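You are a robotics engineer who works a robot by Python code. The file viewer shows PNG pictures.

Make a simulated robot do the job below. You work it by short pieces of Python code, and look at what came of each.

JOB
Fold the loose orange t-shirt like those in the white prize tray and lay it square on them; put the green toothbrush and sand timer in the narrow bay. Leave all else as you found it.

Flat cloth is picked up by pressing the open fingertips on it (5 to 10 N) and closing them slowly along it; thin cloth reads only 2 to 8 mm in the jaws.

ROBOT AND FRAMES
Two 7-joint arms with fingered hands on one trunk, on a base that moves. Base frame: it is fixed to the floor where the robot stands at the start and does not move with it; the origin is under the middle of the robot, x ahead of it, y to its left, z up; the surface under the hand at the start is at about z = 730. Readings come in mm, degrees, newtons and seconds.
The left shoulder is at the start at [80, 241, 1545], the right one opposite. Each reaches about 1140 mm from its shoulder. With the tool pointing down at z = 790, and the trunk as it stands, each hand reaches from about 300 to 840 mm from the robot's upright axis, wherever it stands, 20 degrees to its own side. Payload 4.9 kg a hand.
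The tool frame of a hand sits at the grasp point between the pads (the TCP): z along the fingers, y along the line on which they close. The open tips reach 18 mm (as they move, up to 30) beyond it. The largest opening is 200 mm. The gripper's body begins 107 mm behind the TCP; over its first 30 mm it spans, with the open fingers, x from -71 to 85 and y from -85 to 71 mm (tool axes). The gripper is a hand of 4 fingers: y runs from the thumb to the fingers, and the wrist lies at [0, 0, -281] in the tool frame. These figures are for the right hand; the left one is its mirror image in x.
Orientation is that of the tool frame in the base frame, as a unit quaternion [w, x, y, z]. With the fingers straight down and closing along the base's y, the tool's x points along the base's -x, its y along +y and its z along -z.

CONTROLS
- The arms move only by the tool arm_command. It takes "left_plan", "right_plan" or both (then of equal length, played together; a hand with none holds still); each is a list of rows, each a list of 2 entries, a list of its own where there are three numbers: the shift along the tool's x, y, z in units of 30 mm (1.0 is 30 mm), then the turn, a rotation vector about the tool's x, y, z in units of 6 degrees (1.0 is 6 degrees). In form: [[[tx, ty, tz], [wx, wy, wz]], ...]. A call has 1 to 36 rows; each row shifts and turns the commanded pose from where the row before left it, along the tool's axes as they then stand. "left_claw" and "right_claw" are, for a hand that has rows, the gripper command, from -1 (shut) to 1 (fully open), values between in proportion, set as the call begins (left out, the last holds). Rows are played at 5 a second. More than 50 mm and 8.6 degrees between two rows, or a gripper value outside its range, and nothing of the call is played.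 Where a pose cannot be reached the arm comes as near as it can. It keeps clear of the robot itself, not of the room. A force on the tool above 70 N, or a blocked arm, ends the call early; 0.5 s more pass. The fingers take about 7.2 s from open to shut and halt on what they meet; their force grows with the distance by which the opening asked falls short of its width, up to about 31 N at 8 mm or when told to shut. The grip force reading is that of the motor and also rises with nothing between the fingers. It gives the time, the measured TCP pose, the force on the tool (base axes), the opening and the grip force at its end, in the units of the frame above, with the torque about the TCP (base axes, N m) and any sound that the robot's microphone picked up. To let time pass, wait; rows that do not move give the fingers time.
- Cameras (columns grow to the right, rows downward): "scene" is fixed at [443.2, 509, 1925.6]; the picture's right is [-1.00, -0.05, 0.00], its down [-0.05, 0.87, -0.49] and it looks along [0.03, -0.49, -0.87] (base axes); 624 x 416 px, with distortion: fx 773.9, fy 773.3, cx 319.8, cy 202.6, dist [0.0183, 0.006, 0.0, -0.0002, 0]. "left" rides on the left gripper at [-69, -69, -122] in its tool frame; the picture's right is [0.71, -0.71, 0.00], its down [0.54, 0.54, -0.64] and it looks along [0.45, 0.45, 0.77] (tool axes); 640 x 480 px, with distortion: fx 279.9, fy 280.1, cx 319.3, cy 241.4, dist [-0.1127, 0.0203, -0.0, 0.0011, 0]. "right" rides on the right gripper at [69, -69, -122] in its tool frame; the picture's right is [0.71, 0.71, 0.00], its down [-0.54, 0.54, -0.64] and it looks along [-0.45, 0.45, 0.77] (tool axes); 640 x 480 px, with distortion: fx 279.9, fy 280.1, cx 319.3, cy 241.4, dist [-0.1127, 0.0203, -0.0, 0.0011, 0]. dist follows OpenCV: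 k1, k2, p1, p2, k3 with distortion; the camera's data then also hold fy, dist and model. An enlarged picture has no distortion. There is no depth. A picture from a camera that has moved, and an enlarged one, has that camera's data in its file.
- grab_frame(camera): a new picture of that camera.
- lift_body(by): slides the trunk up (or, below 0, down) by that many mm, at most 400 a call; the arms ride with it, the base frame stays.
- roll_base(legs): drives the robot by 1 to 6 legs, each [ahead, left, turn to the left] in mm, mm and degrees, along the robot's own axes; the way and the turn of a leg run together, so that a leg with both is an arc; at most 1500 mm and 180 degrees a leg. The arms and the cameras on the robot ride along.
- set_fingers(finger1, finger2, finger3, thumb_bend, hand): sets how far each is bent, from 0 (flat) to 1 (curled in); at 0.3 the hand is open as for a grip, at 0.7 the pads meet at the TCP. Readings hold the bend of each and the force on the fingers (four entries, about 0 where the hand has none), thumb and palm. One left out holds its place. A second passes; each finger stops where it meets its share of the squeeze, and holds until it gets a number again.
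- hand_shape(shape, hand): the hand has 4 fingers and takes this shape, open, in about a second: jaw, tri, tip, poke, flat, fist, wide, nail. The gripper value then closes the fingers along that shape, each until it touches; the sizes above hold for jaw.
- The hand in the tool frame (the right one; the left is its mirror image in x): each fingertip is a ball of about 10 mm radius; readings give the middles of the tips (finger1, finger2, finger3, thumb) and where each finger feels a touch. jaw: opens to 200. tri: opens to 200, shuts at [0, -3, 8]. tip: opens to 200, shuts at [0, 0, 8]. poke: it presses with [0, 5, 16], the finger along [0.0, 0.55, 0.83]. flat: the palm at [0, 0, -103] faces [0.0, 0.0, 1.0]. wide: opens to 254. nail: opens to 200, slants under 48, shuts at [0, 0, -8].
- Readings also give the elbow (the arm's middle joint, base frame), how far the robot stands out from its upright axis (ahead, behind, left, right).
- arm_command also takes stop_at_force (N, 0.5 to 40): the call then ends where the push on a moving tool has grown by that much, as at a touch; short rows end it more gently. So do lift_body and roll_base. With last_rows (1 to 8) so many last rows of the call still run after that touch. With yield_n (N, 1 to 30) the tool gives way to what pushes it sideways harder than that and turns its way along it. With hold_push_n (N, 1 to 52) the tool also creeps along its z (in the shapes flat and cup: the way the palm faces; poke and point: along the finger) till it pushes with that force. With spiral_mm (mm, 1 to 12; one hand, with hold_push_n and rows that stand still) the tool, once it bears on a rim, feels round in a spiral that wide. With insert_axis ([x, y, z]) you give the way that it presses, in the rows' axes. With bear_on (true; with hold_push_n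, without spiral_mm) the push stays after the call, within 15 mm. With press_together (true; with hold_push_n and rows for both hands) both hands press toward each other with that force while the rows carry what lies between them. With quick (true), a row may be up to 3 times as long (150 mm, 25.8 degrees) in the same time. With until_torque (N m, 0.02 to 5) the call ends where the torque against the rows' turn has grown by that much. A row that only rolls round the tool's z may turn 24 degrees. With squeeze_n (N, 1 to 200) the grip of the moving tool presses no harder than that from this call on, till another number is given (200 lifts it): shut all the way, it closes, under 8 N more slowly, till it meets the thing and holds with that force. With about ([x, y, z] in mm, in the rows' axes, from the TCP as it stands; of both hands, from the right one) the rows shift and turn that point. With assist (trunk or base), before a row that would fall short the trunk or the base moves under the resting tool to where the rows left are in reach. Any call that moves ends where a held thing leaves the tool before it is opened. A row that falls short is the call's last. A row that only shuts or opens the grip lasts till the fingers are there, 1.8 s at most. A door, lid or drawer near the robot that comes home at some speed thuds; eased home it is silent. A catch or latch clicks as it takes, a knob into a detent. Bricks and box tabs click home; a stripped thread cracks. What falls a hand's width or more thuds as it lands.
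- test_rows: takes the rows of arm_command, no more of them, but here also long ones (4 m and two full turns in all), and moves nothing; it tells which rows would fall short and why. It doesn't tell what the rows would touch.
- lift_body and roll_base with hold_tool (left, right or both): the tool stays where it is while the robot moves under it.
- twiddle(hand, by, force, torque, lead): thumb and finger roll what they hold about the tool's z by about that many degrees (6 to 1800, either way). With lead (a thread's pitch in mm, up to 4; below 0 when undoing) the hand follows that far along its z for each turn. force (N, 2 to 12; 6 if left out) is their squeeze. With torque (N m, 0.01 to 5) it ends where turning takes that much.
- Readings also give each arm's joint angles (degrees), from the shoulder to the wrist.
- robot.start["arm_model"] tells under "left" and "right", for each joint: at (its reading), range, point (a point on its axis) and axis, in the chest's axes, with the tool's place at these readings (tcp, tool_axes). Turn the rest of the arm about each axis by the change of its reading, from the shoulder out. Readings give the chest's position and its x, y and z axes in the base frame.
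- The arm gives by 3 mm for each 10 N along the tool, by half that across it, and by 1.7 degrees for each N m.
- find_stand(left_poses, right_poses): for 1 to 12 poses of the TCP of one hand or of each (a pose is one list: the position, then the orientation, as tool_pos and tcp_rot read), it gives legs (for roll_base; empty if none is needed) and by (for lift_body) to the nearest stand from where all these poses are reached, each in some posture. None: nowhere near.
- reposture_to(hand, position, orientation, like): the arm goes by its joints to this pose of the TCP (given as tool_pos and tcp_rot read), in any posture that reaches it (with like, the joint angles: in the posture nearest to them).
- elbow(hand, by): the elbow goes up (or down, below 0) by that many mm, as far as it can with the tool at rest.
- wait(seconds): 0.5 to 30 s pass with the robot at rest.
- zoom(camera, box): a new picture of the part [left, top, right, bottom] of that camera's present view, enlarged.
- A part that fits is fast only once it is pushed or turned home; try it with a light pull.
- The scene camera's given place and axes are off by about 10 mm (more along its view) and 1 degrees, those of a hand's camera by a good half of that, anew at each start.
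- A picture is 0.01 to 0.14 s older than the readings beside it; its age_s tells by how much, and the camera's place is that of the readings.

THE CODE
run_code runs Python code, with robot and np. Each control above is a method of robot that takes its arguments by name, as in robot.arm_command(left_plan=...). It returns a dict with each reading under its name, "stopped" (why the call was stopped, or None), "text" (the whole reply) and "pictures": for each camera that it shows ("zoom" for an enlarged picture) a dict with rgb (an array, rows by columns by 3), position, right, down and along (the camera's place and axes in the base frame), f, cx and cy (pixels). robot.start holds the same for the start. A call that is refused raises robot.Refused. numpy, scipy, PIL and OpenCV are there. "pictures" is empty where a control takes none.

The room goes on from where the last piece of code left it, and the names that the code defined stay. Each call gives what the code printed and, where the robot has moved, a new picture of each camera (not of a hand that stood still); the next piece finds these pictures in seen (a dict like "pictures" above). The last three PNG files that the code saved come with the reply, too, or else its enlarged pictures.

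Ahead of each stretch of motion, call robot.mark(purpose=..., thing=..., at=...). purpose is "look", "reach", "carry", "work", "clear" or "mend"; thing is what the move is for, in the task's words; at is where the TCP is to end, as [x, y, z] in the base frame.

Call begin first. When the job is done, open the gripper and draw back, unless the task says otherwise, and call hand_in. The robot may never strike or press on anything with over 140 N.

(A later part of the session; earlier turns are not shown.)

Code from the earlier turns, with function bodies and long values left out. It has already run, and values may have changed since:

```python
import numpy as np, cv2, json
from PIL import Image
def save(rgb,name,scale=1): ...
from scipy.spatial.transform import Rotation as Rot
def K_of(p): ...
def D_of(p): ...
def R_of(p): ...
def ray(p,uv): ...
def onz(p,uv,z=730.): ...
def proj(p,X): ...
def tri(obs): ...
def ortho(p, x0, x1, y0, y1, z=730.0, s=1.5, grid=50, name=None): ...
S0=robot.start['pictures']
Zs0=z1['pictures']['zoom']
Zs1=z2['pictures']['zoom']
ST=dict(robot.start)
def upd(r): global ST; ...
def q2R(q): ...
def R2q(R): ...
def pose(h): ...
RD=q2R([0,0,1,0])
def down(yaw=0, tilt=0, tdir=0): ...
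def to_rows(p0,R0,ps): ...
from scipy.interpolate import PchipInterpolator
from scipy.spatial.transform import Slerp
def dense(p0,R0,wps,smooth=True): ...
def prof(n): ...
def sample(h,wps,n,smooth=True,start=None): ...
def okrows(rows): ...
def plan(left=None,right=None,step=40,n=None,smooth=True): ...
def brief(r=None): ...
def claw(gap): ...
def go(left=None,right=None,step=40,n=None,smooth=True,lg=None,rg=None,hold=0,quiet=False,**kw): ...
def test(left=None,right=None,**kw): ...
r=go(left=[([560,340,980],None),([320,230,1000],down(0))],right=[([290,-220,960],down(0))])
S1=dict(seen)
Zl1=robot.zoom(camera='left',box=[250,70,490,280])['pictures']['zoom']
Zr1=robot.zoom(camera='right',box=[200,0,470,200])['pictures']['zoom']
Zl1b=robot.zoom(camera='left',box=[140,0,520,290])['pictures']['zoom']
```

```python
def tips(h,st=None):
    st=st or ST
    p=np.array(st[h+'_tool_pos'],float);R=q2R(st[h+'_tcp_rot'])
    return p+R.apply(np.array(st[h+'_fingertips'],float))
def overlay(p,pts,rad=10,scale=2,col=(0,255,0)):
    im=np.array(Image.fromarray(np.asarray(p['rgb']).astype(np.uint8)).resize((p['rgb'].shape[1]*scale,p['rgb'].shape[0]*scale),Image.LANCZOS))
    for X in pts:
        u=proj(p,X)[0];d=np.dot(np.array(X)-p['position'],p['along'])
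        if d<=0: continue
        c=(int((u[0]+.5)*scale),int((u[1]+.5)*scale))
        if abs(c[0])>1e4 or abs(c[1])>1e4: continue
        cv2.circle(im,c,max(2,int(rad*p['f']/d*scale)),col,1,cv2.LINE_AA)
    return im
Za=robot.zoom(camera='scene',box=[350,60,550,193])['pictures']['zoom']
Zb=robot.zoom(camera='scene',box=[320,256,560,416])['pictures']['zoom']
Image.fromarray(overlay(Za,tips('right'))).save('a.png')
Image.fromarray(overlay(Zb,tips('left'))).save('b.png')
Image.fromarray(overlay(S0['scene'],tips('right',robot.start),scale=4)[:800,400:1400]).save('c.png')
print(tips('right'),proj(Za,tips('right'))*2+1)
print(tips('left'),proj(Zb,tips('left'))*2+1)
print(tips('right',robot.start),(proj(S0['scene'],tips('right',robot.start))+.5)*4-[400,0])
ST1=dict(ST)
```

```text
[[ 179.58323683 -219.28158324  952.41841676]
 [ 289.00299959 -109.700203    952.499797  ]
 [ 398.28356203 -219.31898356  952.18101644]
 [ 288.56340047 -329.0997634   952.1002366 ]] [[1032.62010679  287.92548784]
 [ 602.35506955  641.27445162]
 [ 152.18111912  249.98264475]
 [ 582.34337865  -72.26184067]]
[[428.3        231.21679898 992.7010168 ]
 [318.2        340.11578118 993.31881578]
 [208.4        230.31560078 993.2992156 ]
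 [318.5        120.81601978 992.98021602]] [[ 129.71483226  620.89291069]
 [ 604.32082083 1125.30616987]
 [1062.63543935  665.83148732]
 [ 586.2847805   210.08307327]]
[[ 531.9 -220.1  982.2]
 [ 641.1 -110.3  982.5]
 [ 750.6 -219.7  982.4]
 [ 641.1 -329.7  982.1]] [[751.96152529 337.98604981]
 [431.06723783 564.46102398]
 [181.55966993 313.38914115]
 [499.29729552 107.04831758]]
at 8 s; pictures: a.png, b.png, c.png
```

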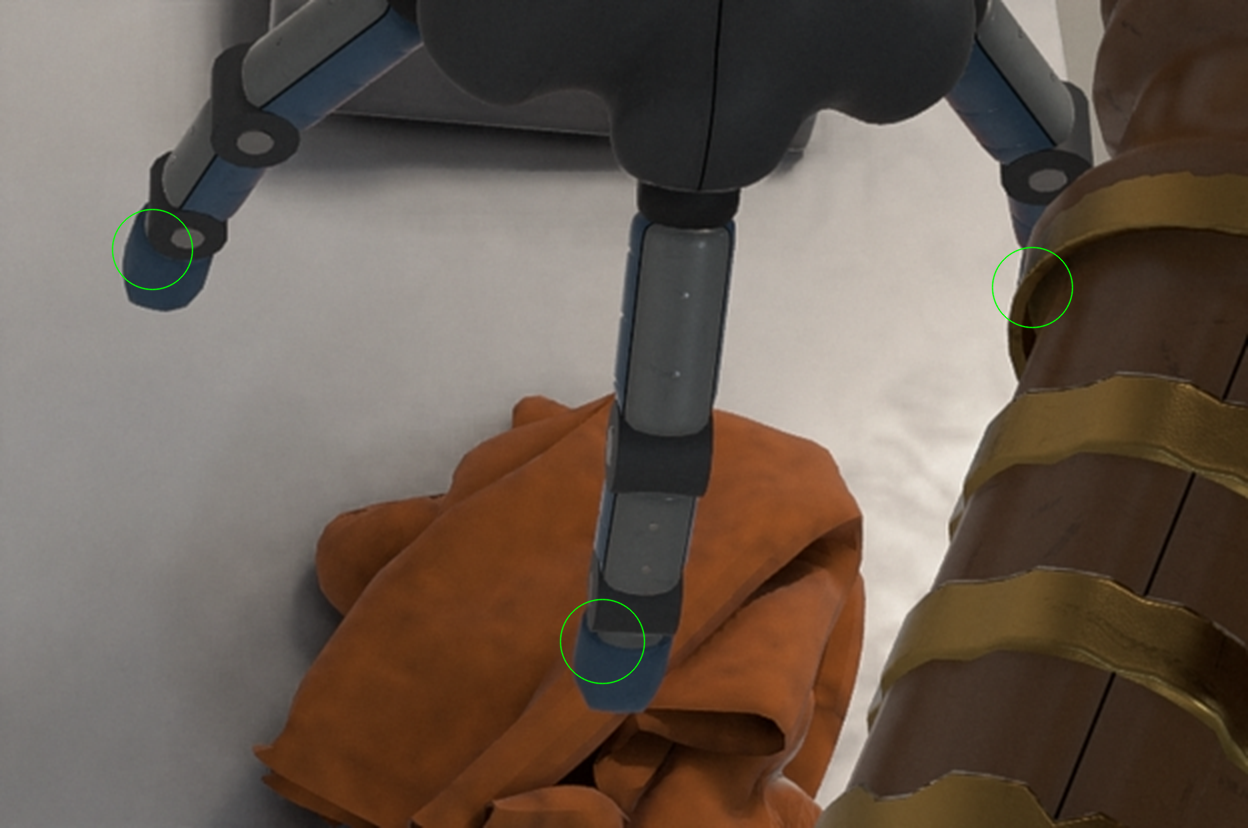

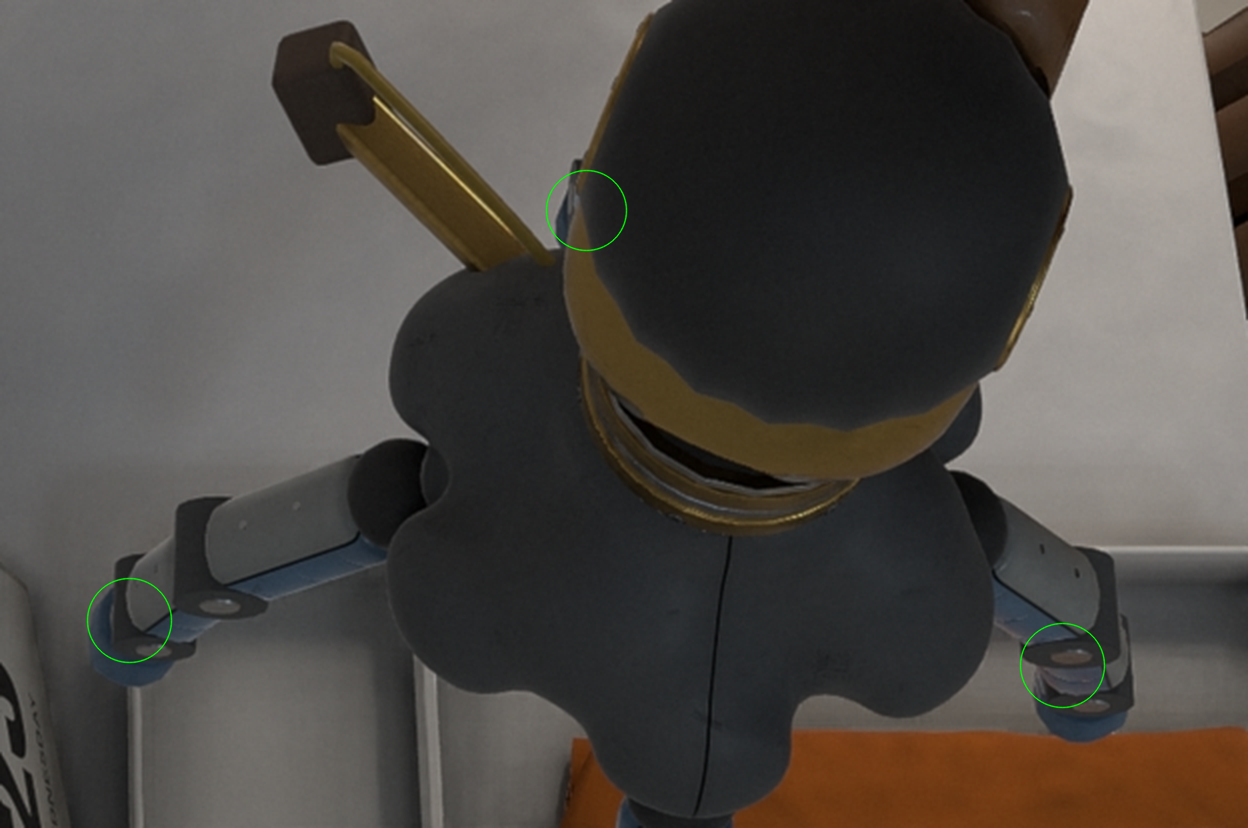

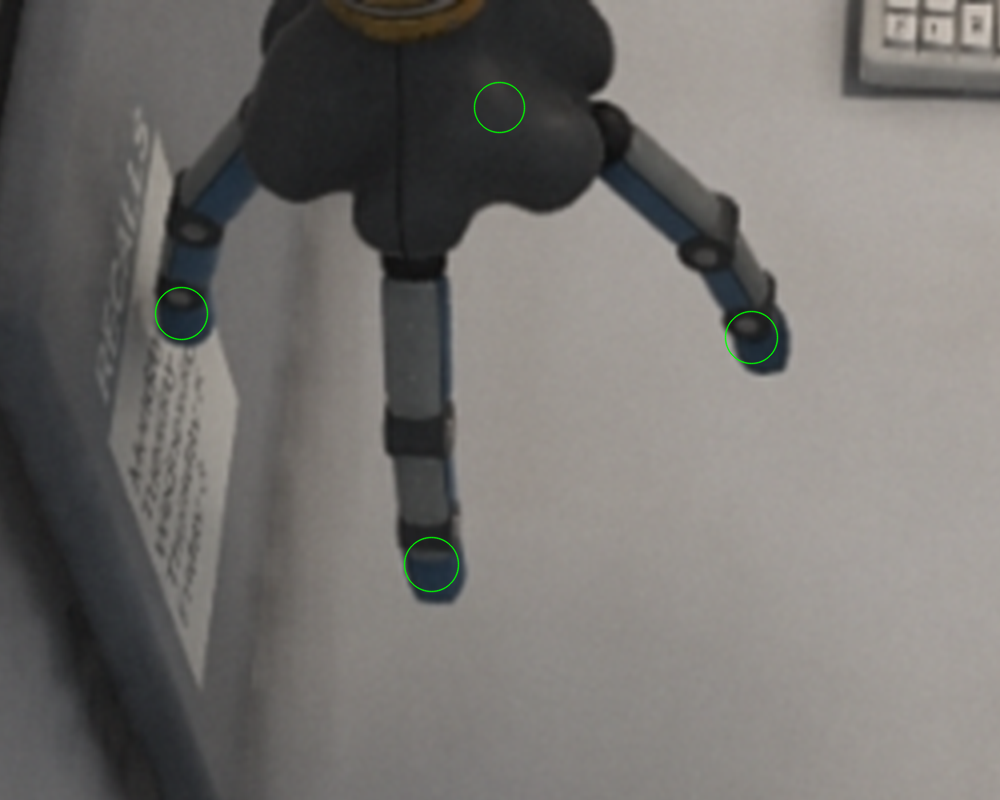

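```python
from scipy.optimize import least_squares
SC_P0=np.array(S0['scene']['position']);SC_R0=R_of(S0['scene'])
CAL=[(Za,tips('right')[1],(np.array([617,668])-1)/2),(Za,tips('right')[2],(np.array([165,268])-1)/2),
     (Zb,tips('left')[0],(np.array([132,643])-1)/2),(Zb,tips('left')[2],(np.array([1081,698])-1)/2)]
t0=tips('right',robot.start)
for i,uv in enumerate([(762,348),(436,575),(186,320)]): CAL.append((S0['scene'],t0[i],(np.array(uv)+[400,0])/4-.5))
def sc(p,x=None):
    x=SCX if x is None else x
    q=dict(p);R=Rot.from_rotvec(np.radians(x[3:])).apply(SC_R0)
    q['position']=SC_P0+x[:3];q['right'],q['down'],q['along']=R;return q
def res(x):
    o=[]
    for p,X,uv in CAL: o+=list((proj(sc(p,x),X)[0]-uv)*773.9/p['f']/0.6)
    return np.r_[o,x[:3]/10,x[3:]/0.8]
f=least_squares(res,np.zeros(6));SCX=f.x;print(SCX.round(2),f.fun.round(2))
for n,a,b in [('A',(148,214),(425,828)),('hem2',(222,251),(672,868)),('loopR',(408,210),(872,578)),('collar',(454,328),(1022,520)),('tip',(280,43),(229,183)),('top',(331,38),(333,188)),('fold',(444,100),(722,124))]:
    X,e=tri([(sc(Zs0),a),(Zr1,np.array(b)/2)]);print(n,X.round(),np.round(e,1))
ortho(sc(Zs0),150,400,-370,-70,z=765,s=3.5,name='a.png')
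ortho(Zr1,150,400,-370,-70,z=765,s=3.5,name='b.png')
Zs0b=robot.zoom(camera='scene',box=[385,160,465,230])['pictures']['zoom'];save(Zs0b['rgb'],'c.png',2)
```

```text
[  1.18   0.26 -10.    -0.51   0.1    0.33] [ 0.52 -0.7   0.59  0.6   0.76  0.82 -1.   -0.36 -0.84  0.15 -0.18 -0.66
  0.22  0.16  0.12  0.03 -1.   -0.64  0.12  0.41]
A [ 360. -206.  752.] [1.7 1.7]
hem2 [ 314. -160.  785.] [6.5 6.5]
loopR [ 221. -187.  801.] [2.2 2.2]
collar [ 185. -148.  739.] [1.8 1.8]
tip [ 279. -338.  740.] [0.7 0.7]
top [ 256. -316.  779.] [1.2 1.2]
fold [ 195. -269.  789.] [1.6 1.6]
at 8 s; pictures: a.png, b.png, c.png
```

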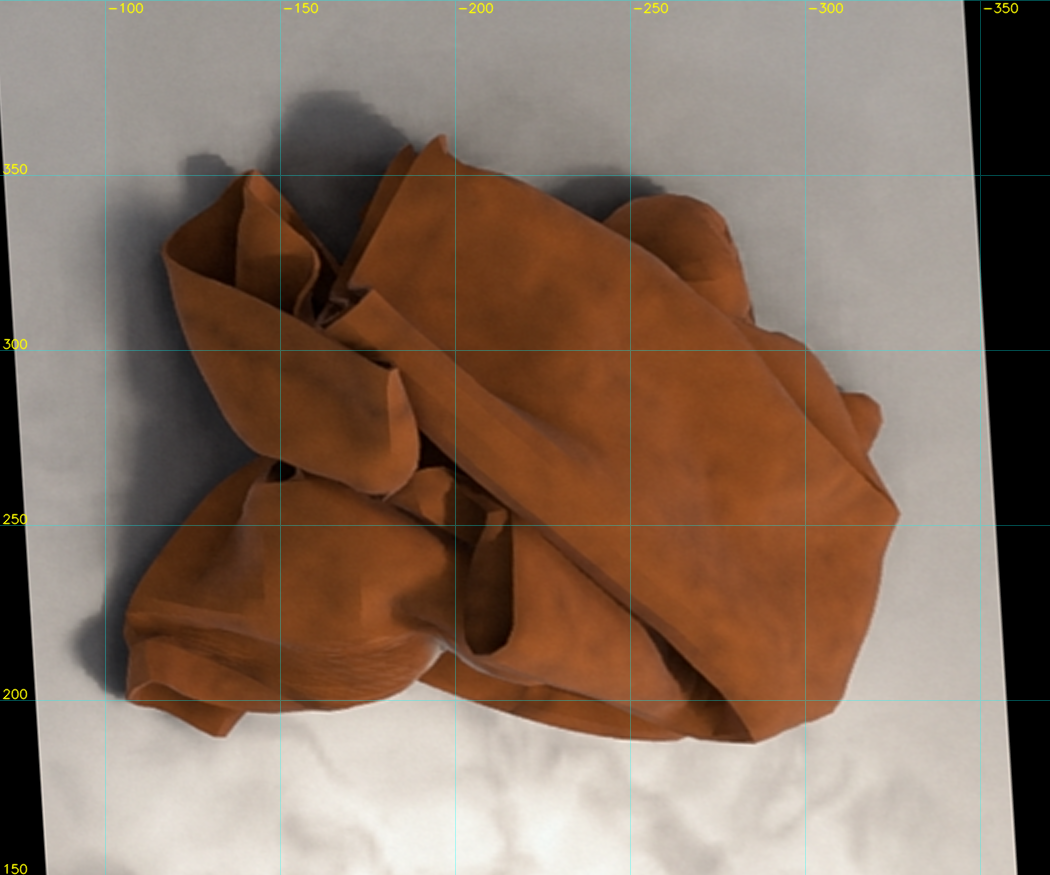

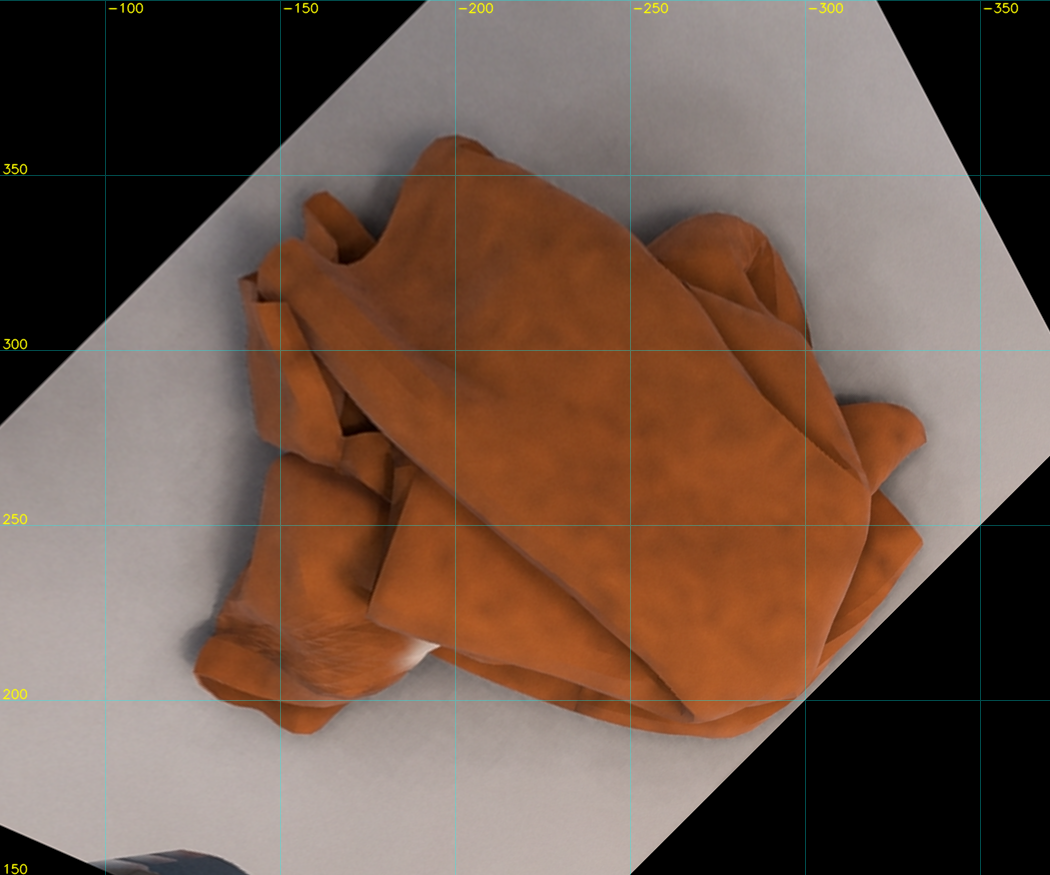

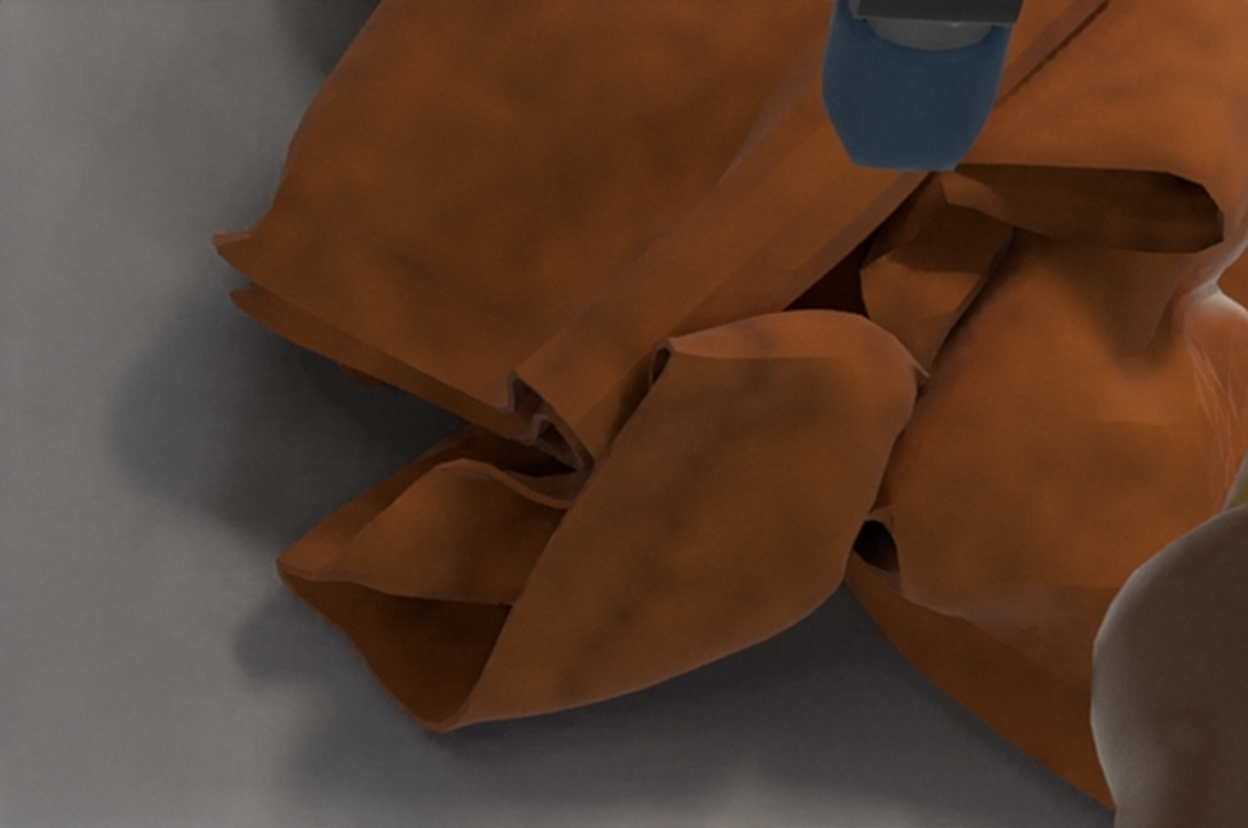

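```python
test(left=[([450,60,960],down(100))])
robot.mark(purpose='reach',thing='loose orange t-shirt',at=[450,60,960])
r=go(left=[([450,60,960],down(100))])
```

```text
17 rows: every row is in reach
left fingertips at the last pose, as now bent (base frame): [[431.0, 168.0, 952.0], [342.0, 41.0, 952.0], [469.0, -49.0, 953.0], [559.0, 79.0, 952.0]]
left p [449.9  59.1 959.9] z [-0. -0. -1.] y [-0.98 -0.17  0.  ] F [-0.2, 1.1, -0.8] gap 200.0 grip 0.1 J [-73.3, 88.5, 134.6, 118.9, -62.8, -53.2, 134.5] elb [237.0, -178.0, 1505.0]
right p [ 289.  -219.3  960.7] z [-0.  0. -1.] y [0. 1. 0.] F [-1.1, -1.3, 0.7] gap 200.0 grip 0.1 J [88.5, 56.1, -141.7, 140.9, 30.9, -91.3, -21.5] elb [115.0, -593.0, 1269.0]
t 11.5 stopped None chest [3.9, -3.9, 1545.5]
  > left joints allow a turn about the tool's z of: [340.0, -50.0]
at 12 s; pictures: scene, left
```

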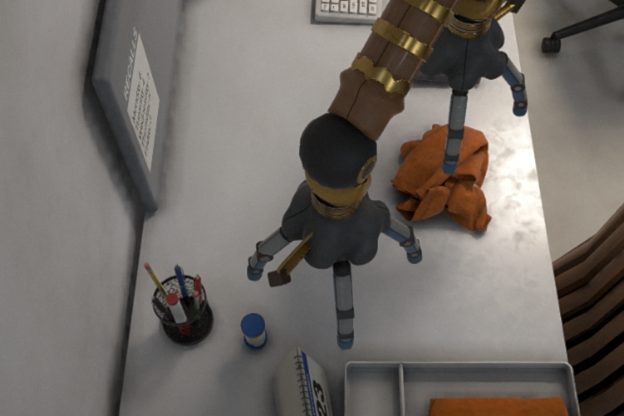

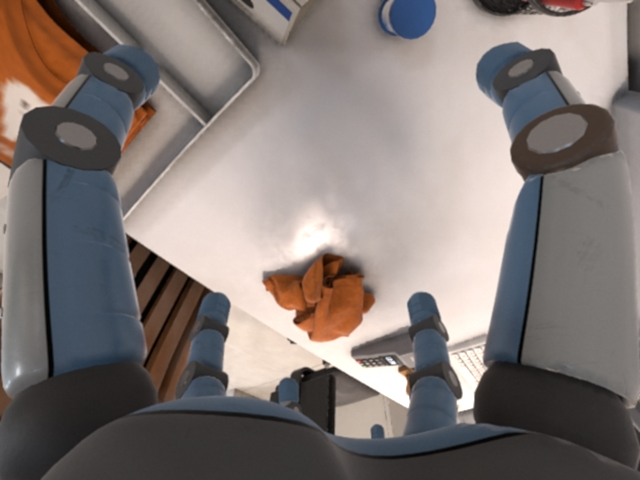

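```python
S2=dict(seen)
Zl2=robot.zoom(camera='left',box=[250,240,390,345])['pictures']['zoom']
save(Zl2['rgb'][::-1,::-1],'a.png',2)
ortho(Zl2,150,400,-370,-70,z=765,s=3.5,name='b.png')
AM=robot.start['arm_model']
def chest():
    return np.array(ST['chest position'],float),np.array(ST['chest axes'],float).T
def fk(h,q,full=False):
    m=AM[h];R=np.eye(3);t=np.zeros(3);pts=[]
    for i in range(7):
        a=np.array(m['axis'][i]);a=a/np.linalg.norm(a);p=np.array(m['point'][i])
        pts.append(R@p+t)
        Ri=Rot.from_rotvec(a*np.radians(q[i]-m['at'][i])).as_matrix()
        t=t+R@(p-Ri@p);R=R@Ri
    c,C=chest()
    P=c+C@(R@np.array(m['tcp'])+t);Rt=C@R@np.array(m['tool_axes']).T
    if full: return P,Rt,np.array([c+C@p for p in pts])
    return P,Rt
for h in('left','right'):
    P,Rt,pts=fk(h,ST[h+'_joint angles'],True);print(P.round(1),pts[3].round(),np.degrees((Rot.from_matrix(Rt).inv()*pose(h)[1]).magnitude()))
def ik(h,p,R,elb=None,q0=None,tries=12,dz=0):
    m=AM[h];lo,hi=np.array(m['range']).T;rng=np.random.default_rng(0);out=[]
    p=np.array(p,float)-[0,0,dz]
    def f(q):
        P,Rt,pts=fk(h,q,True)
        e=np.r_[P-p,np.degrees((Rot.from_matrix(Rt)*R.inv()).as_rotvec())*5]
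        if elb is not None: e=np.r_[e,(pts[3]-np.array(elb)+[0,0,dz])*.01]
        return e
    for k in range(tries):
        x0=np.clip(q0,lo+3,hi-3) if (q0 is not None and k==0) else rng.uniform(lo+3,hi-3)
        s=least_squares(f,x0,bounds=(lo+2,hi-2),max_nfev=60)
        if np.linalg.norm(s.fun[:6])<3:
            if not any(np.abs(s.x-o[0]).max()<8 for o in out): out.append((s.x,fk(h,s.x,True)[2][3]+[0,0,dz]))
    return out
for q,e in ik('left',[450,60,960],down(100),elb=[200,520,1300]): print(q.round(),e.round())
```

```text
[446.5  59.6 961.5] [ 234. -181. 1505.] 0.2770628373297461
[ 285.1 -218.7  962.1] [ 113. -596. 1268.] 0.25684965260379905
[ 63. -17. -76. 118. 162. 113.  16.] [  58.  111. 1116.]
[  50.   45. -110.  118. -138.   97.   84.] [ 306.  449. 1222.]
[  62.  -17.  -76.  118.  -18. -113. -164.] [  58.  113. 1115.]
at 12 s; pictures: a.png, b.png
```

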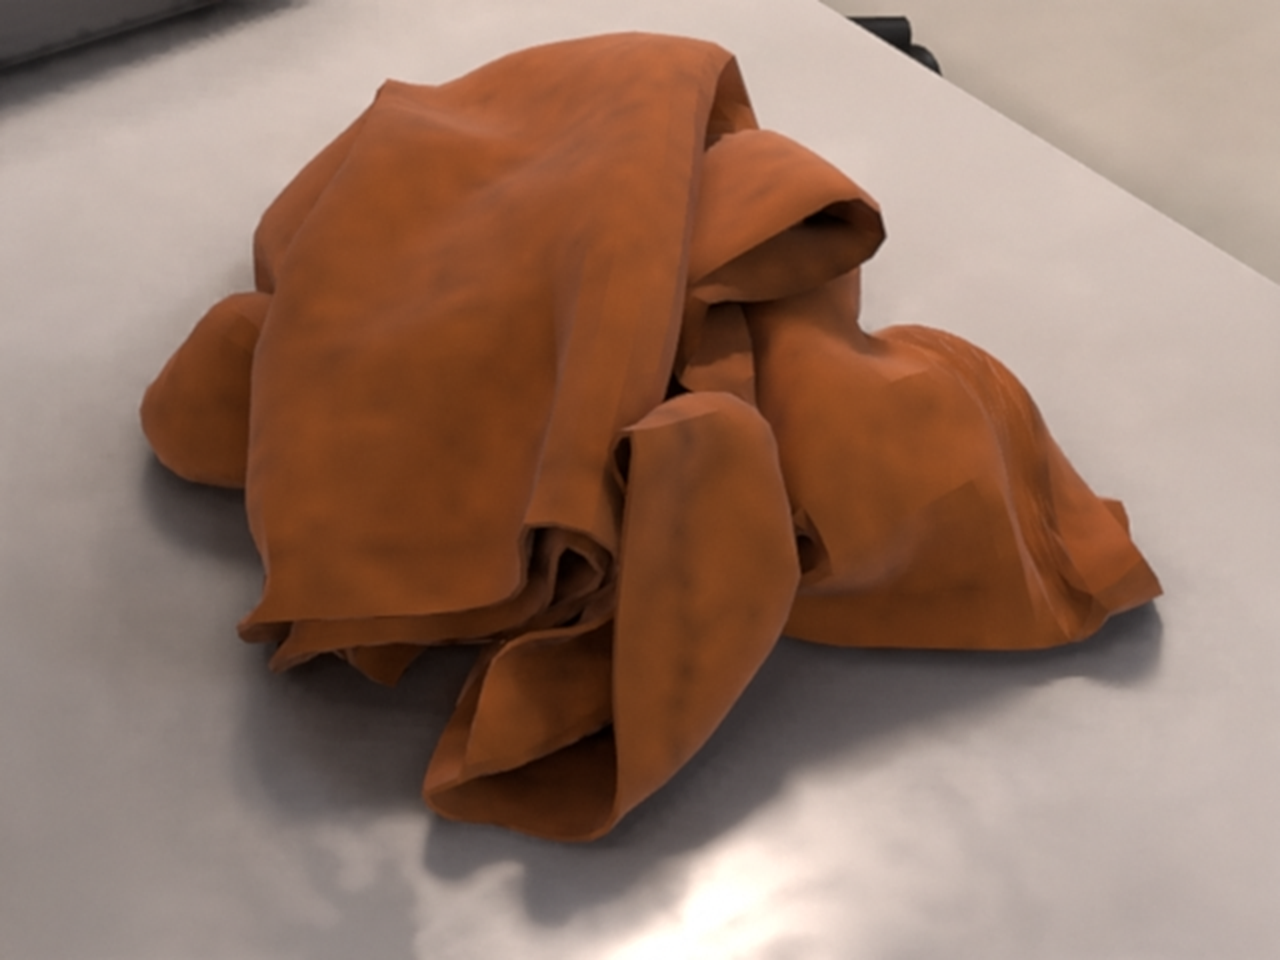

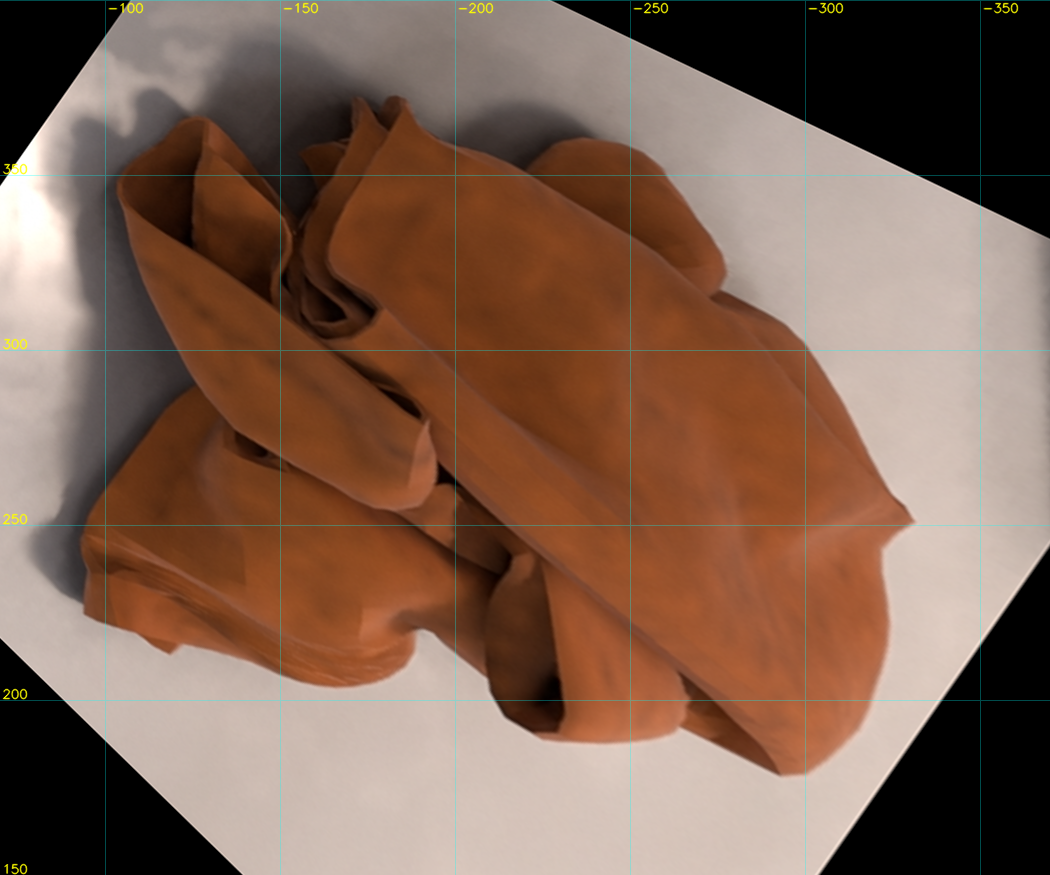

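```python
def flip(uv): return ((1280-uv[0])/2-.5,(960-uv[1])/2-.5)
for n,a,b in [('V',(280,570),(425,797)),('U',(440,727),(598,838)),('top',(665,345),(625,430)),('inner',(445,462),(500,645)),('A1',(215,237),(238,630)),('A2',(232,295),(272,668)),('ridge',(512,373),(528,523)),('hole',(880,512),(803,510)),('loop',(1222,225),(885,225)),('r2',(805,311),(715,392))]:
    X,e=tri([(sc(Zs0b),np.array(a)/2),(Zl2,flip(b))]);print(n,X.round(),np.round(e,1))
for n,a,b in [('collar',(454,328),(1120,500)),('collar2',(436,371),(1162,595)),('top',(331,38),(388,80)),('fold',(444,100),(735,55))]:
    X,e=tri([(sc(Zs0),a),(Zl2,flip(b))]);print(n,X.round(),np.round(e,1))
for n,a,b in [('collar',(1022,520),(1120,500)),('top',(333,188),(388,80)),('fold',(722,124),(735,55)),('loop',(872,578),(885,225))]:
    X,e=tri([(Zr1,np.array(a)/2),(Zl2,flip(b))]);print('RL',n,X.round(),np.round(e,1))
for yaw in(0,-45,45):
  for q,e in ik('left',[450,150,1000],down(yaw),elb=[200,520,1300],q0=[-52,48,89,99,-48,-96,46],tries=4): print(yaw,q.round(),e.round())
  for q,e in ik('left',[450,150,1000],down(yaw),elb=[200,520,1300],q0=[52,48,-89,99,48,-96,-46],tries=1): print(yaw,'b',q.round(),e.round())
```

```text
V [ 347. -164.  723.] [0.1 0.1]
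U [ 322. -142.  716.] [1. 1.]
top [ 298. -166.  790.] [0.6 0.6]
inner [ 325. -170.  748.] [0.4 0.4]
A1 [ 359. -215.  736.] [0.4 0.4]
A2 [ 356. -210.  727.] [0.1 0.1]
ridge [ 318. -169.  776.] [0.5 0.5]
hole [ 263. -156.  762.] [1.2 1.2]
loop [ 217. -191.  790.] [1.1 1.1]
r2 [ 276. -172.  788.] [3.4 3.4]
collar [ 181. -150.  731.] [2.6 2.6]
collar2 [ 192. -123.  729.] [2.1 2.1]
top [ 254. -324.  769.] [1. 1.]
fold [ 190. -278.  777.] [0.2 0.2]
RL collar [ 185. -145.  734.] [1.6 1.6]
RL top [ 258. -318.  774.] [0.3 0.3]
RL fold [ 196. -269.  782.] [0.3 0.3]
RL loop [ 223. -184.  795.] [0.6 0.6]
0 [-101.   30.  107.  126.  -31. -113.   68.] [  77.   23. 1152.]
0 [  79.  -30.  -73.  126.  149.  113. -112.] [  76.   23. 1152.]
0 [-105.  -29.   72.  126. -149.  113.  -42.] [ 171.  430. 1151.]
0 [-50. 103. 145. 126. -63. -39.   8.] [ 380.  -88. 1613.]
0 b [  34.   95. -136.  126.   63.  -51. -170.] [ 467.  462. 1554.]
-45 [-101.   30.  107.  126.  -31. -113.   23.] [  77.   23. 1152.]
-45 [  79.  -30.  -73.  126.  149.  113. -157.] [  76.   23. 1152.]
-45 [-105.  -29.   72.  126. -149.  113.  -87.] [ 171.  430. 1151.]
-45 b [  79.  -30.  -73.  126.  -31. -113.   23.] [  77.   23. 1152.]
45 [-101.   30.  107.  126.  -31. -113.  113.] [  77.   23. 1152.]
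45 [ 79. -30. -73. 126. 149. 113. -67.] [  76.   23. 1152.]
45 [-105.  -29.   72.  126. -149.  113.    3.] [ 171.  430. 1151.]
45 b [  63.   50. -112.  126.   46.  -98. -158.] [ 262.  519. 1249.]
at 12 s; pictures: none, as the robot has not moved
```

```python
a=ortho(S1['left'],-1200,600,-1200,1200,z=0,s=.3,grid=200)
b=ortho(S2['left'],-1200,600,-1200,1200,z=0,s=.3,grid=200)
c=ortho(sc(S2['scene']),-1200,600,-1200,1200,z=0,s=.3,grid=200)
d=ortho(S0['left'],-1200,600,-1200,1200,z=0,s=.3,grid=200)
Image.fromarray(np.vstack([np.hstack([a,b]),np.hstack([c,d])])).save('a.png')
Image.fromarray(overlay(S2['left'],tips('left'))).save('b.png')
Image.fromarray(overlay(S1['right'],tips('right',ST1))).save('c.png')
print(proj(S2['left'],tips('left'))*2+1,proj(S1['right'],tips('right',ST1))*2+1)
ST2=dict(ST)
```

```text
[[284.73147793 180.24124111]
 [439.65800578 617.22844532]
 [839.24311545 617.67945309]
 [991.81790055 177.42707632]] [[992.88773555 168.88940563]
 [839.74317106 613.23696201]
 [439.6190721  612.43574997]
 [285.2720987  168.02890555]]
at 12 s; pictures: a.png, b.png, c.png
```

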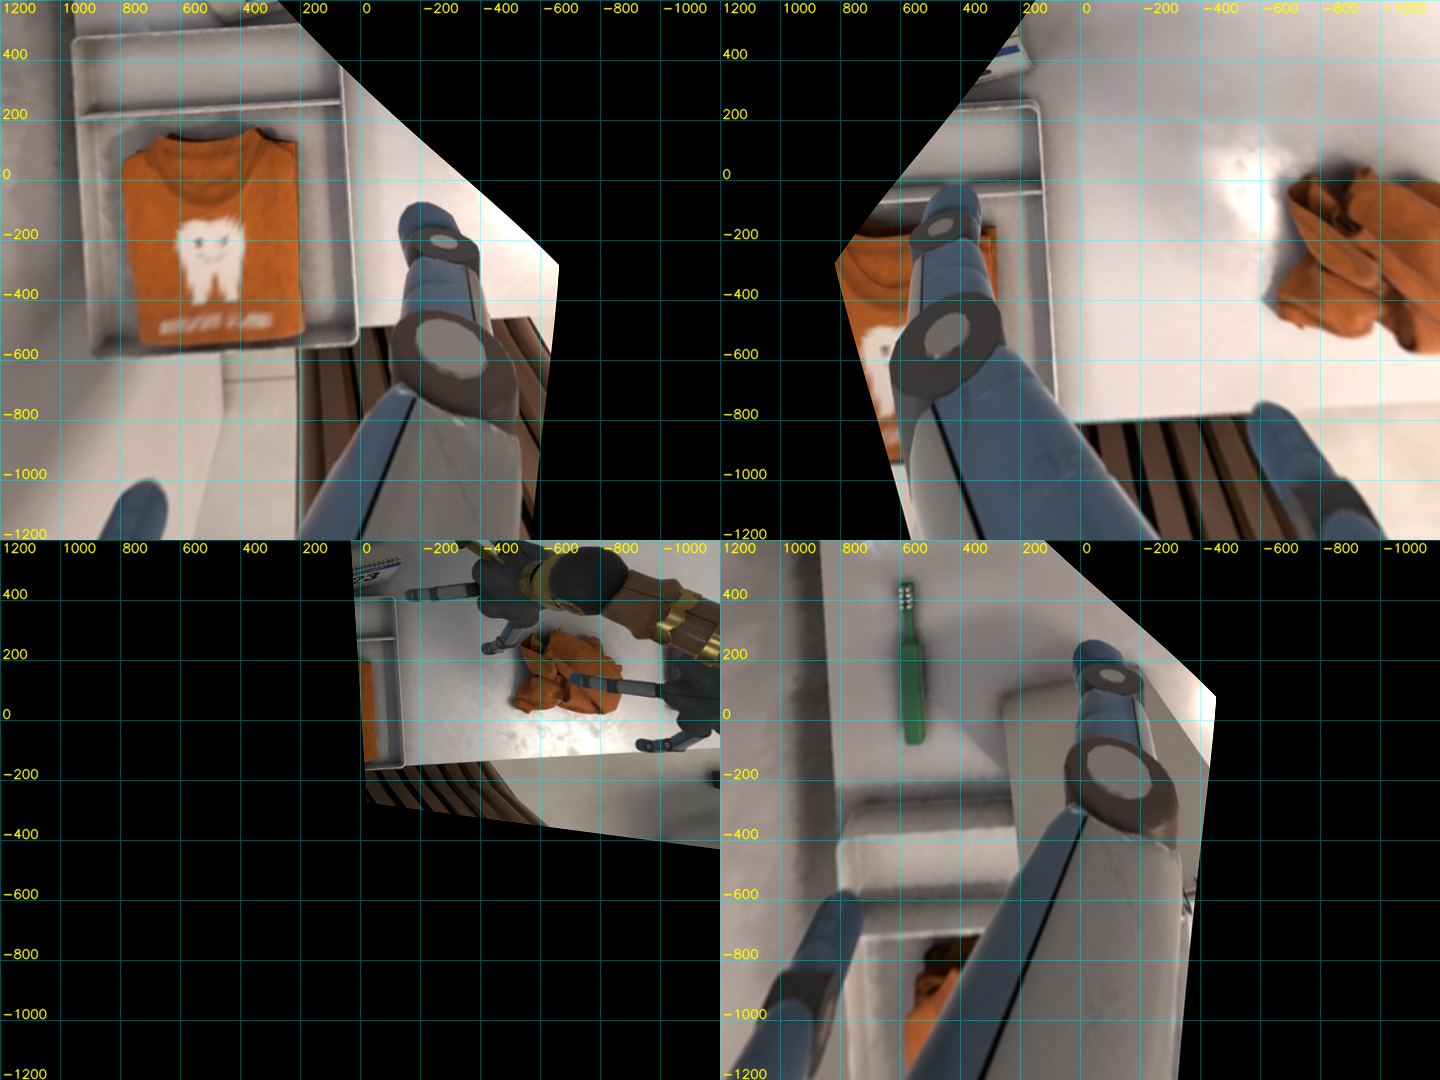

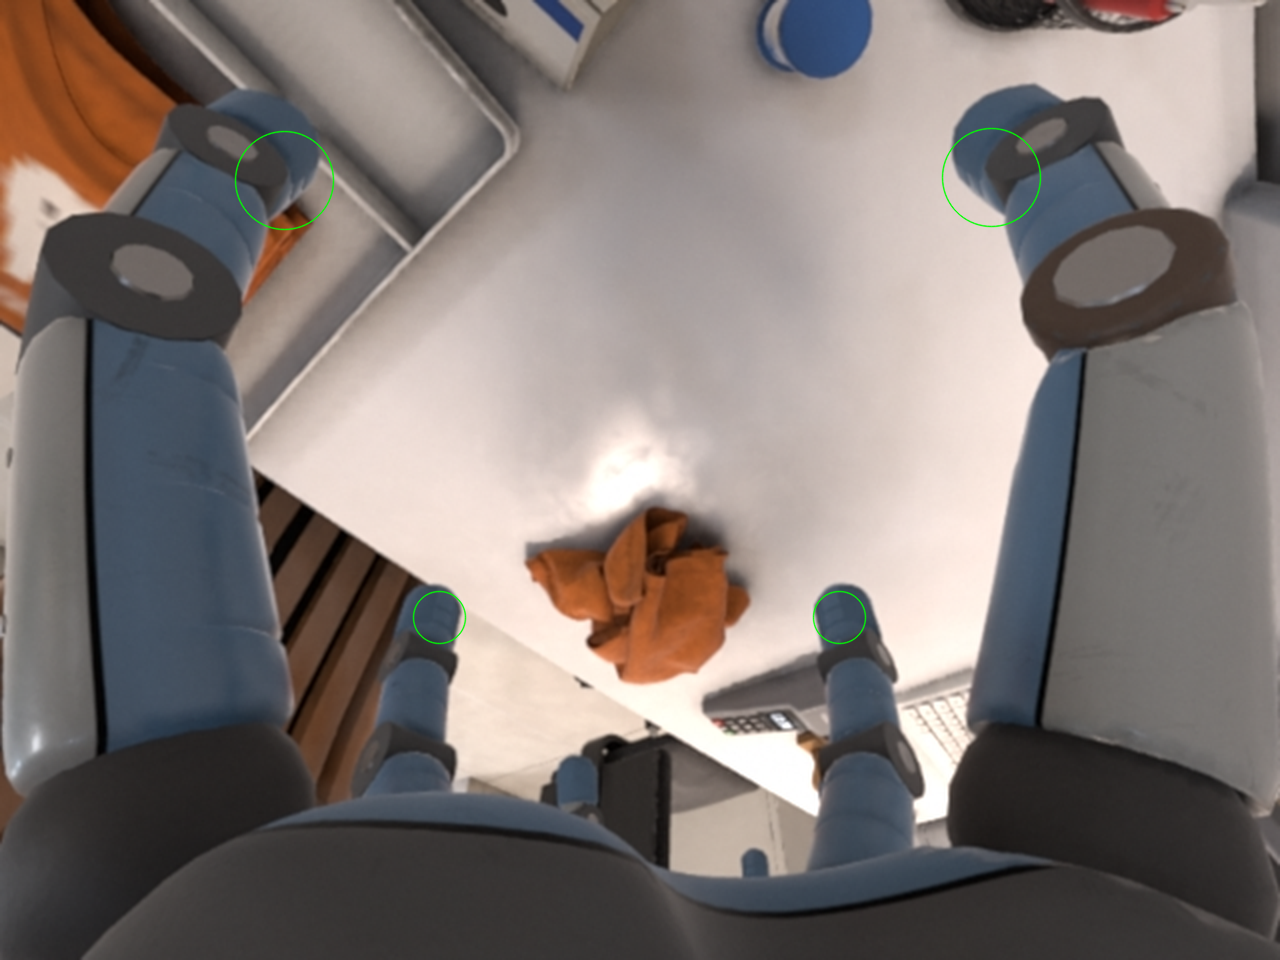

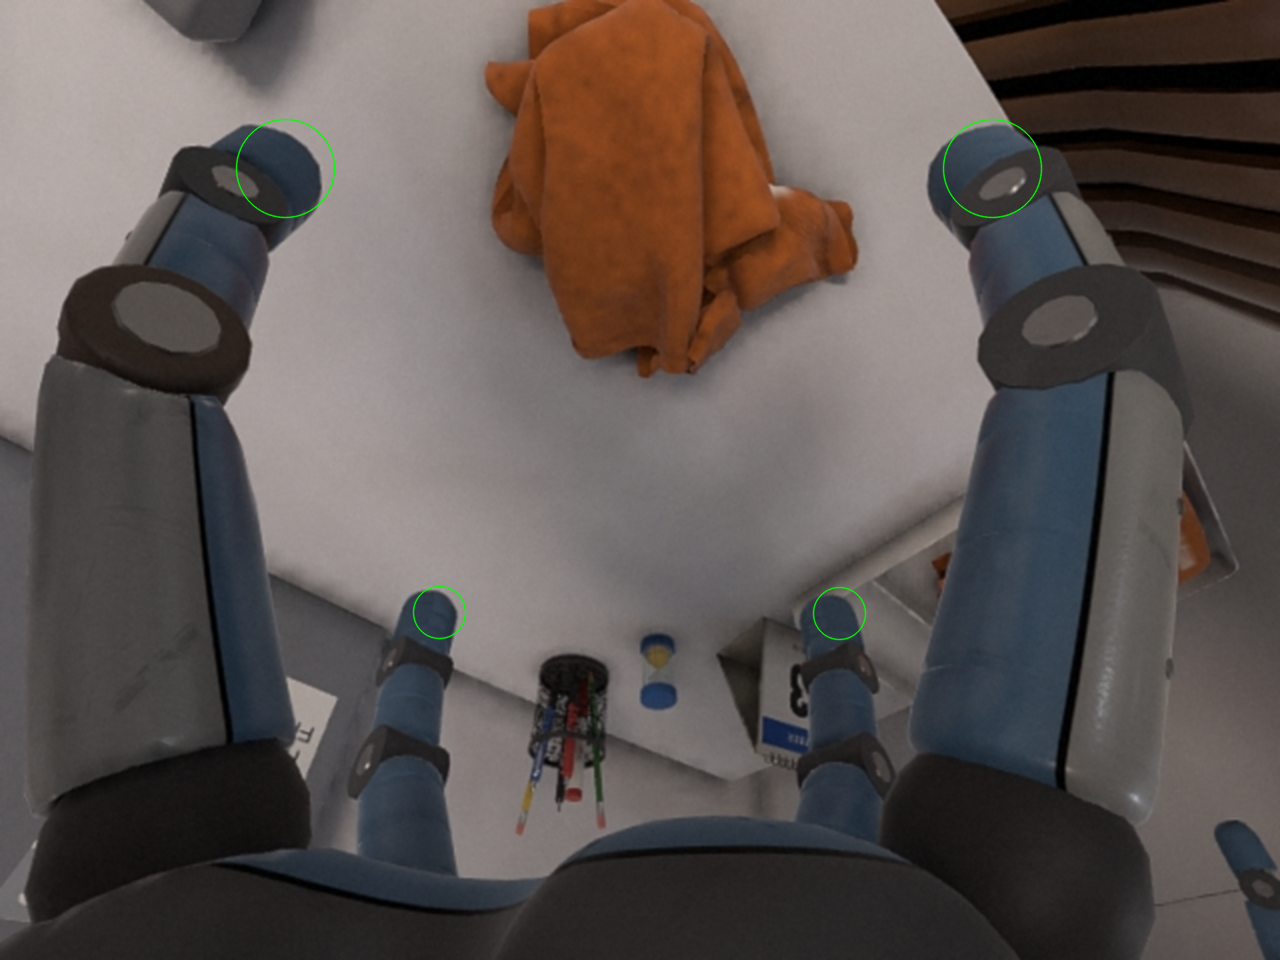

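```python
def hc(p,x):
    # correction in the camera's own axes
    q=dict(p);R0=R_of(p)
    q['position']=np.array(p['position'],float)+x[:3]@R0
    R=Rot.from_rotvec(np.radians(x[3:])).as_matrix().T@R0
    q['right'],q['down'],q['along']=R;return q
h2=lambda uv:(np.array(uv,float)-1)/2
TIPS_L=[(S2['left'],X,h2(uv),w) for X,uv,w in zip(tips('left',ST2),[(262,146),(432,612),(845,611),(1009,141)],[2.5,1.2,1.2,2.5])]
TIPS_R=[(S1['right'],X,h2(uv),w) for X,uv,w in zip(tips('right',ST1),[(985,180),(830,620),(429,618),(264,180)],[2.5,1.2,1.2,2.5])]
FE={ 'V':[('s',Zs0b,h2((280,570))),('l',Zl2,flip((425,797)))],
 'top':[('s',Zs0b,h2((665,345))),('l',Zl2,flip((625,430)))],
 'A1':[('s',Zs0b,h2((215,237))),('l',Zl2,flip((238,630)))],
 'A2':[('s',Zs0b,h2((232,295))),('l',Zl2,flip((272,668)))],
 'ridge':[('s',Zs0b,h2((512,373))),('l',Zl2,flip((528,523)))],
 'collar':[('s',Zs0,(454,328)),('l',Zl2,flip((1120,500))),('r',Zr1,h2((1022,520)))],
 'peak':[('s',Zs0,(331,38)),('l',Zl2,flip((388,80))),('r',Zr1,h2((333,188)))],
 'fold':[('s',Zs0,(444,100)),('l',Zl2,flip((735,55))),('r',Zr1,h2((722,124)))],
 'timer':[('s',Zs1,(284,198)),('l',S2['left'],h2((826,31))),('r',S1['right'],h2((659,693)))],
 'div':[('s',S2['scene'],(401.5,363.5)),('l',S2['left'],h2((413,249))),('l',S1['left'],(368,32))],
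 'stackc':[('l',S2['left'],h2((313,226))),('l',Zl1,h2((586,131))),('s',Zb,h2((572,739)))],
 'tabcorner':[('l',S0['left'],h2((297,216))),('r',S1['right'],h2((730,779)))],
 'eye':[('l',S2['left'],h2((48,210))),('l',Zl1,h2((547,612)))],
}
names=list(FE)
def cam(c,p,x): return sc(p,x[:6]) if c=='s' else hc(p,x[6:12]) if c=='l' else hc(p,x[12:18])
X0=np.array([tri([(cam(c,p,np.r_[SCX,np.zeros(12)]),uv) for c,p,uv in FE[n]])[0] for n in names])
def res2(x):
    o=[]
    for p,X,uv in CAL: o+=list((proj(sc(p,x[:6]),X)[0]-uv)*773.9/p['f']/0.6)
    for p,X,uv,w in TIPS_L: o+=list((proj(hc(p,x[6:12]),X)[0]-uv)/w)
    for p,X,uv,w in TIPS_R: o+=list((proj(hc(p,x[12:18]),X)[0]-uv)/w)
    for i,n in enumerate(names):
        for c,p,uv in FE[n]: o+=list((proj(cam(c,p,x),x[18+3*i:21+3*i])[0]-uv)*(773.9/.6 if c=='s' else 280/1.0)/p['f'])
    o.append((x[18+3*names.index('tabcorner')+2]-730)/3)
    return np.r_[o,x[:3]/10,x[3:6]/.8,x[6:9]/6,x[9:12]/.6,x[12:15]/6,x[15:18]/.6]
f=least_squares(res2,np.r_[SCX,np.zeros(12),X0.ravel()],loss='soft_l1')
print(f.x[:18].reshape(3,6).round(2));print(f.fun.round(1))
for i,n in enumerate(names): print(n,f.x[18+3*i:21+3*i].round())
SCX=f.x[:6];LX=f.x[6:12];RX=f.x[12:18]
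def C(camn,p): return sc(p) if camn=='scene' else hc(p,LX if camn=='left' else RX)
def Z(camn,box): return C(camn,robot.zoom(camera=camn,box=[int(b) for b in box])['pictures']['zoom'])
def G(camn): return C(camn,robot.grab_frame(camera=camn)['pictures'][camn])
```

```text
[[ -5.66 -11.05   0.07   0.28  -0.4    0.21]
 [  1.66   5.96   6.3    0.62  -0.33   0.16]
 [  3.48  -3.86   0.94  -0.38   0.05  -0.18]]
[ 0.7 -2.9  0.7 -1.5  1.4  1.2 -1.8 -1.4 -0.9 -0.7  0.5  0.2  0.8  1.
  1.   0.5  0.3 -0.   0.1  0.3 -1.5 -0.2 -0.4 -0.1  0.2  0.3  0.2  0.1
  0.4 -0.4 -0.1 -0.2 -0.4 -0.2  0.   0.   0.   0.  -0.  -0.  -0.  -0.
  0.   0.   0.   0.   0.   0.   0.   0.   0.1  0.2  0.7  0.2  0.1  0.
 -0.2 -0.3 -0.4 -0.2  0.1 -0.  -0.2  0.4 -0.7  0.7 -0.3 -0.1 -0.4  0.1
 -0.6  0.2 -0.9  0.4 -0.5  1.7 -0.6  0.3  1.6 -1.  -0.4  0.1  0.8 -0.3
 -0.4  0.5 -0.1 -0.1  0.5 -0.3 -0.1 -0.2  0.3 -0.1  0.2 -0.6 -1.1  0.
  0.4 -0.5  0.3  0.3  1.   1.   1.  -0.6  0.3  0.6 -0.6  0.2 -0.6  0.1
 -0.3]
V [ 351. -153.  736.]
top [ 301. -159.  795.]
A1 [ 362. -203.  746.]
A2 [ 358. -197.  738.]
ridge [ 321. -161.  783.]
collar [ 184. -145.  733.]
peak [ 255. -316.  770.]
fold [ 193. -268.  780.]
timer [572.  95. 793.]
div [341. 133. 754.]
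stackc [296. 180. 741.]
tabcorner [755. 457. 731.]
eye [204. 280. 778.]
at 12 s; pictures: none, as the robot has not moved
```

```python
robot.mark(purpose='reach',thing='loose orange t-shirt',at=[333,-148,800])
r=upd(robot.roll_base(legs=[[-120,0,0]],hold_tool='both'));brief(r);print(ST['robot x, y, heading'])
RLw=down(135,45,-90);PLw=[420,120,1020]
sols=ik('left',PLw,RLw,elb=[100,580,1300],q0=[60,45,-100,118,42,-60,-46],tries=8)
for q,e in sols:
    print(q.round(),e.round())
    q0=np.array(ST['left_joint angles'])
    print(np.array([fk('left',q0+(q-q0)*t)[0] for t in np.linspace(0,1,7)]).round().tolist())
```

```text
left p [451.5  59.2 960. ] z [-0. -0. -1.] y [-0.99 -0.17  0.  ] F [0.4, 0.2, 0.2] gap 200.0 grip 0.1 J [-63.5, 86.6, 128.0, 103.1, -75.6, -54.3, 144.4] elb [188.0, -143.0, 1493.0]
right p [ 289.9 -219.   960.7] z [-0.  0. -1.] y [0. 1. 0.] F [-1.6, -0.7, -0.4] gap 200.0 grip 0.1 J [78.7, 51.8, -123.2, 129.3, 41.1, -93.4, -29.1] elb [61.0, -565.0, 1250.0]
t 14.6 stopped None chest [-113.7, -3.7, 1544.8]
[-119.7, 0.3, -0.1]
[  73.   58. -111.  109.   91.  -54. -105.] [ 107.  580. 1295.]
[[448.0, 60.0, 963.0], [743.0, 425.0, 1329.0], [718.0, 565.0, 1798.0], [677.0, 361.0, 2013.0], [747.0, 128.0, 1807.0], [707.0, 91.0, 1363.0], [420.0, 120.0, 1020.0]]
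[-105.  -53.   72.  109.  -93.   60.   75.] [  88.  563. 1264.]
[[448.0, 60.0, 963.0], [492.0, 305.0, 967.0], [588.0, 407.0, 1101.0], [666.0, 326.0, 1231.0], [656.0, 155.0, 1248.0], [551.0, 52.0, 1147.0], [420.0, 120.0, 1020.0]]
[  83.   24.  -91.  109. -112.   91.   68.] [  24.  414. 1137.]
[[448.0, 60.0, 963.0], [628.0, 583.0, 1310.0], [543.0, 712.0, 1775.0], [578.0, 485.0, 1947.0], [704.0, 280.0, 1706.0], [656.0, 200.0, 1295.0], [420.0, 120.0, 1020.0]]
[  80.   37. -100.  109. -103.   77.   72.] [  45.  493. 1186.]
[[448.0, 60.0, 963.0], [643.0, 567.0, 1329.0], [537.0, 699.0, 1817.0], [532.0, 445.0, 2028.0], [671.0, 200.0, 1811.0], [668.0, 139.0, 1366.0], [420.0, 120.0, 1020.0]]
at 15 s; pictures: scene
```

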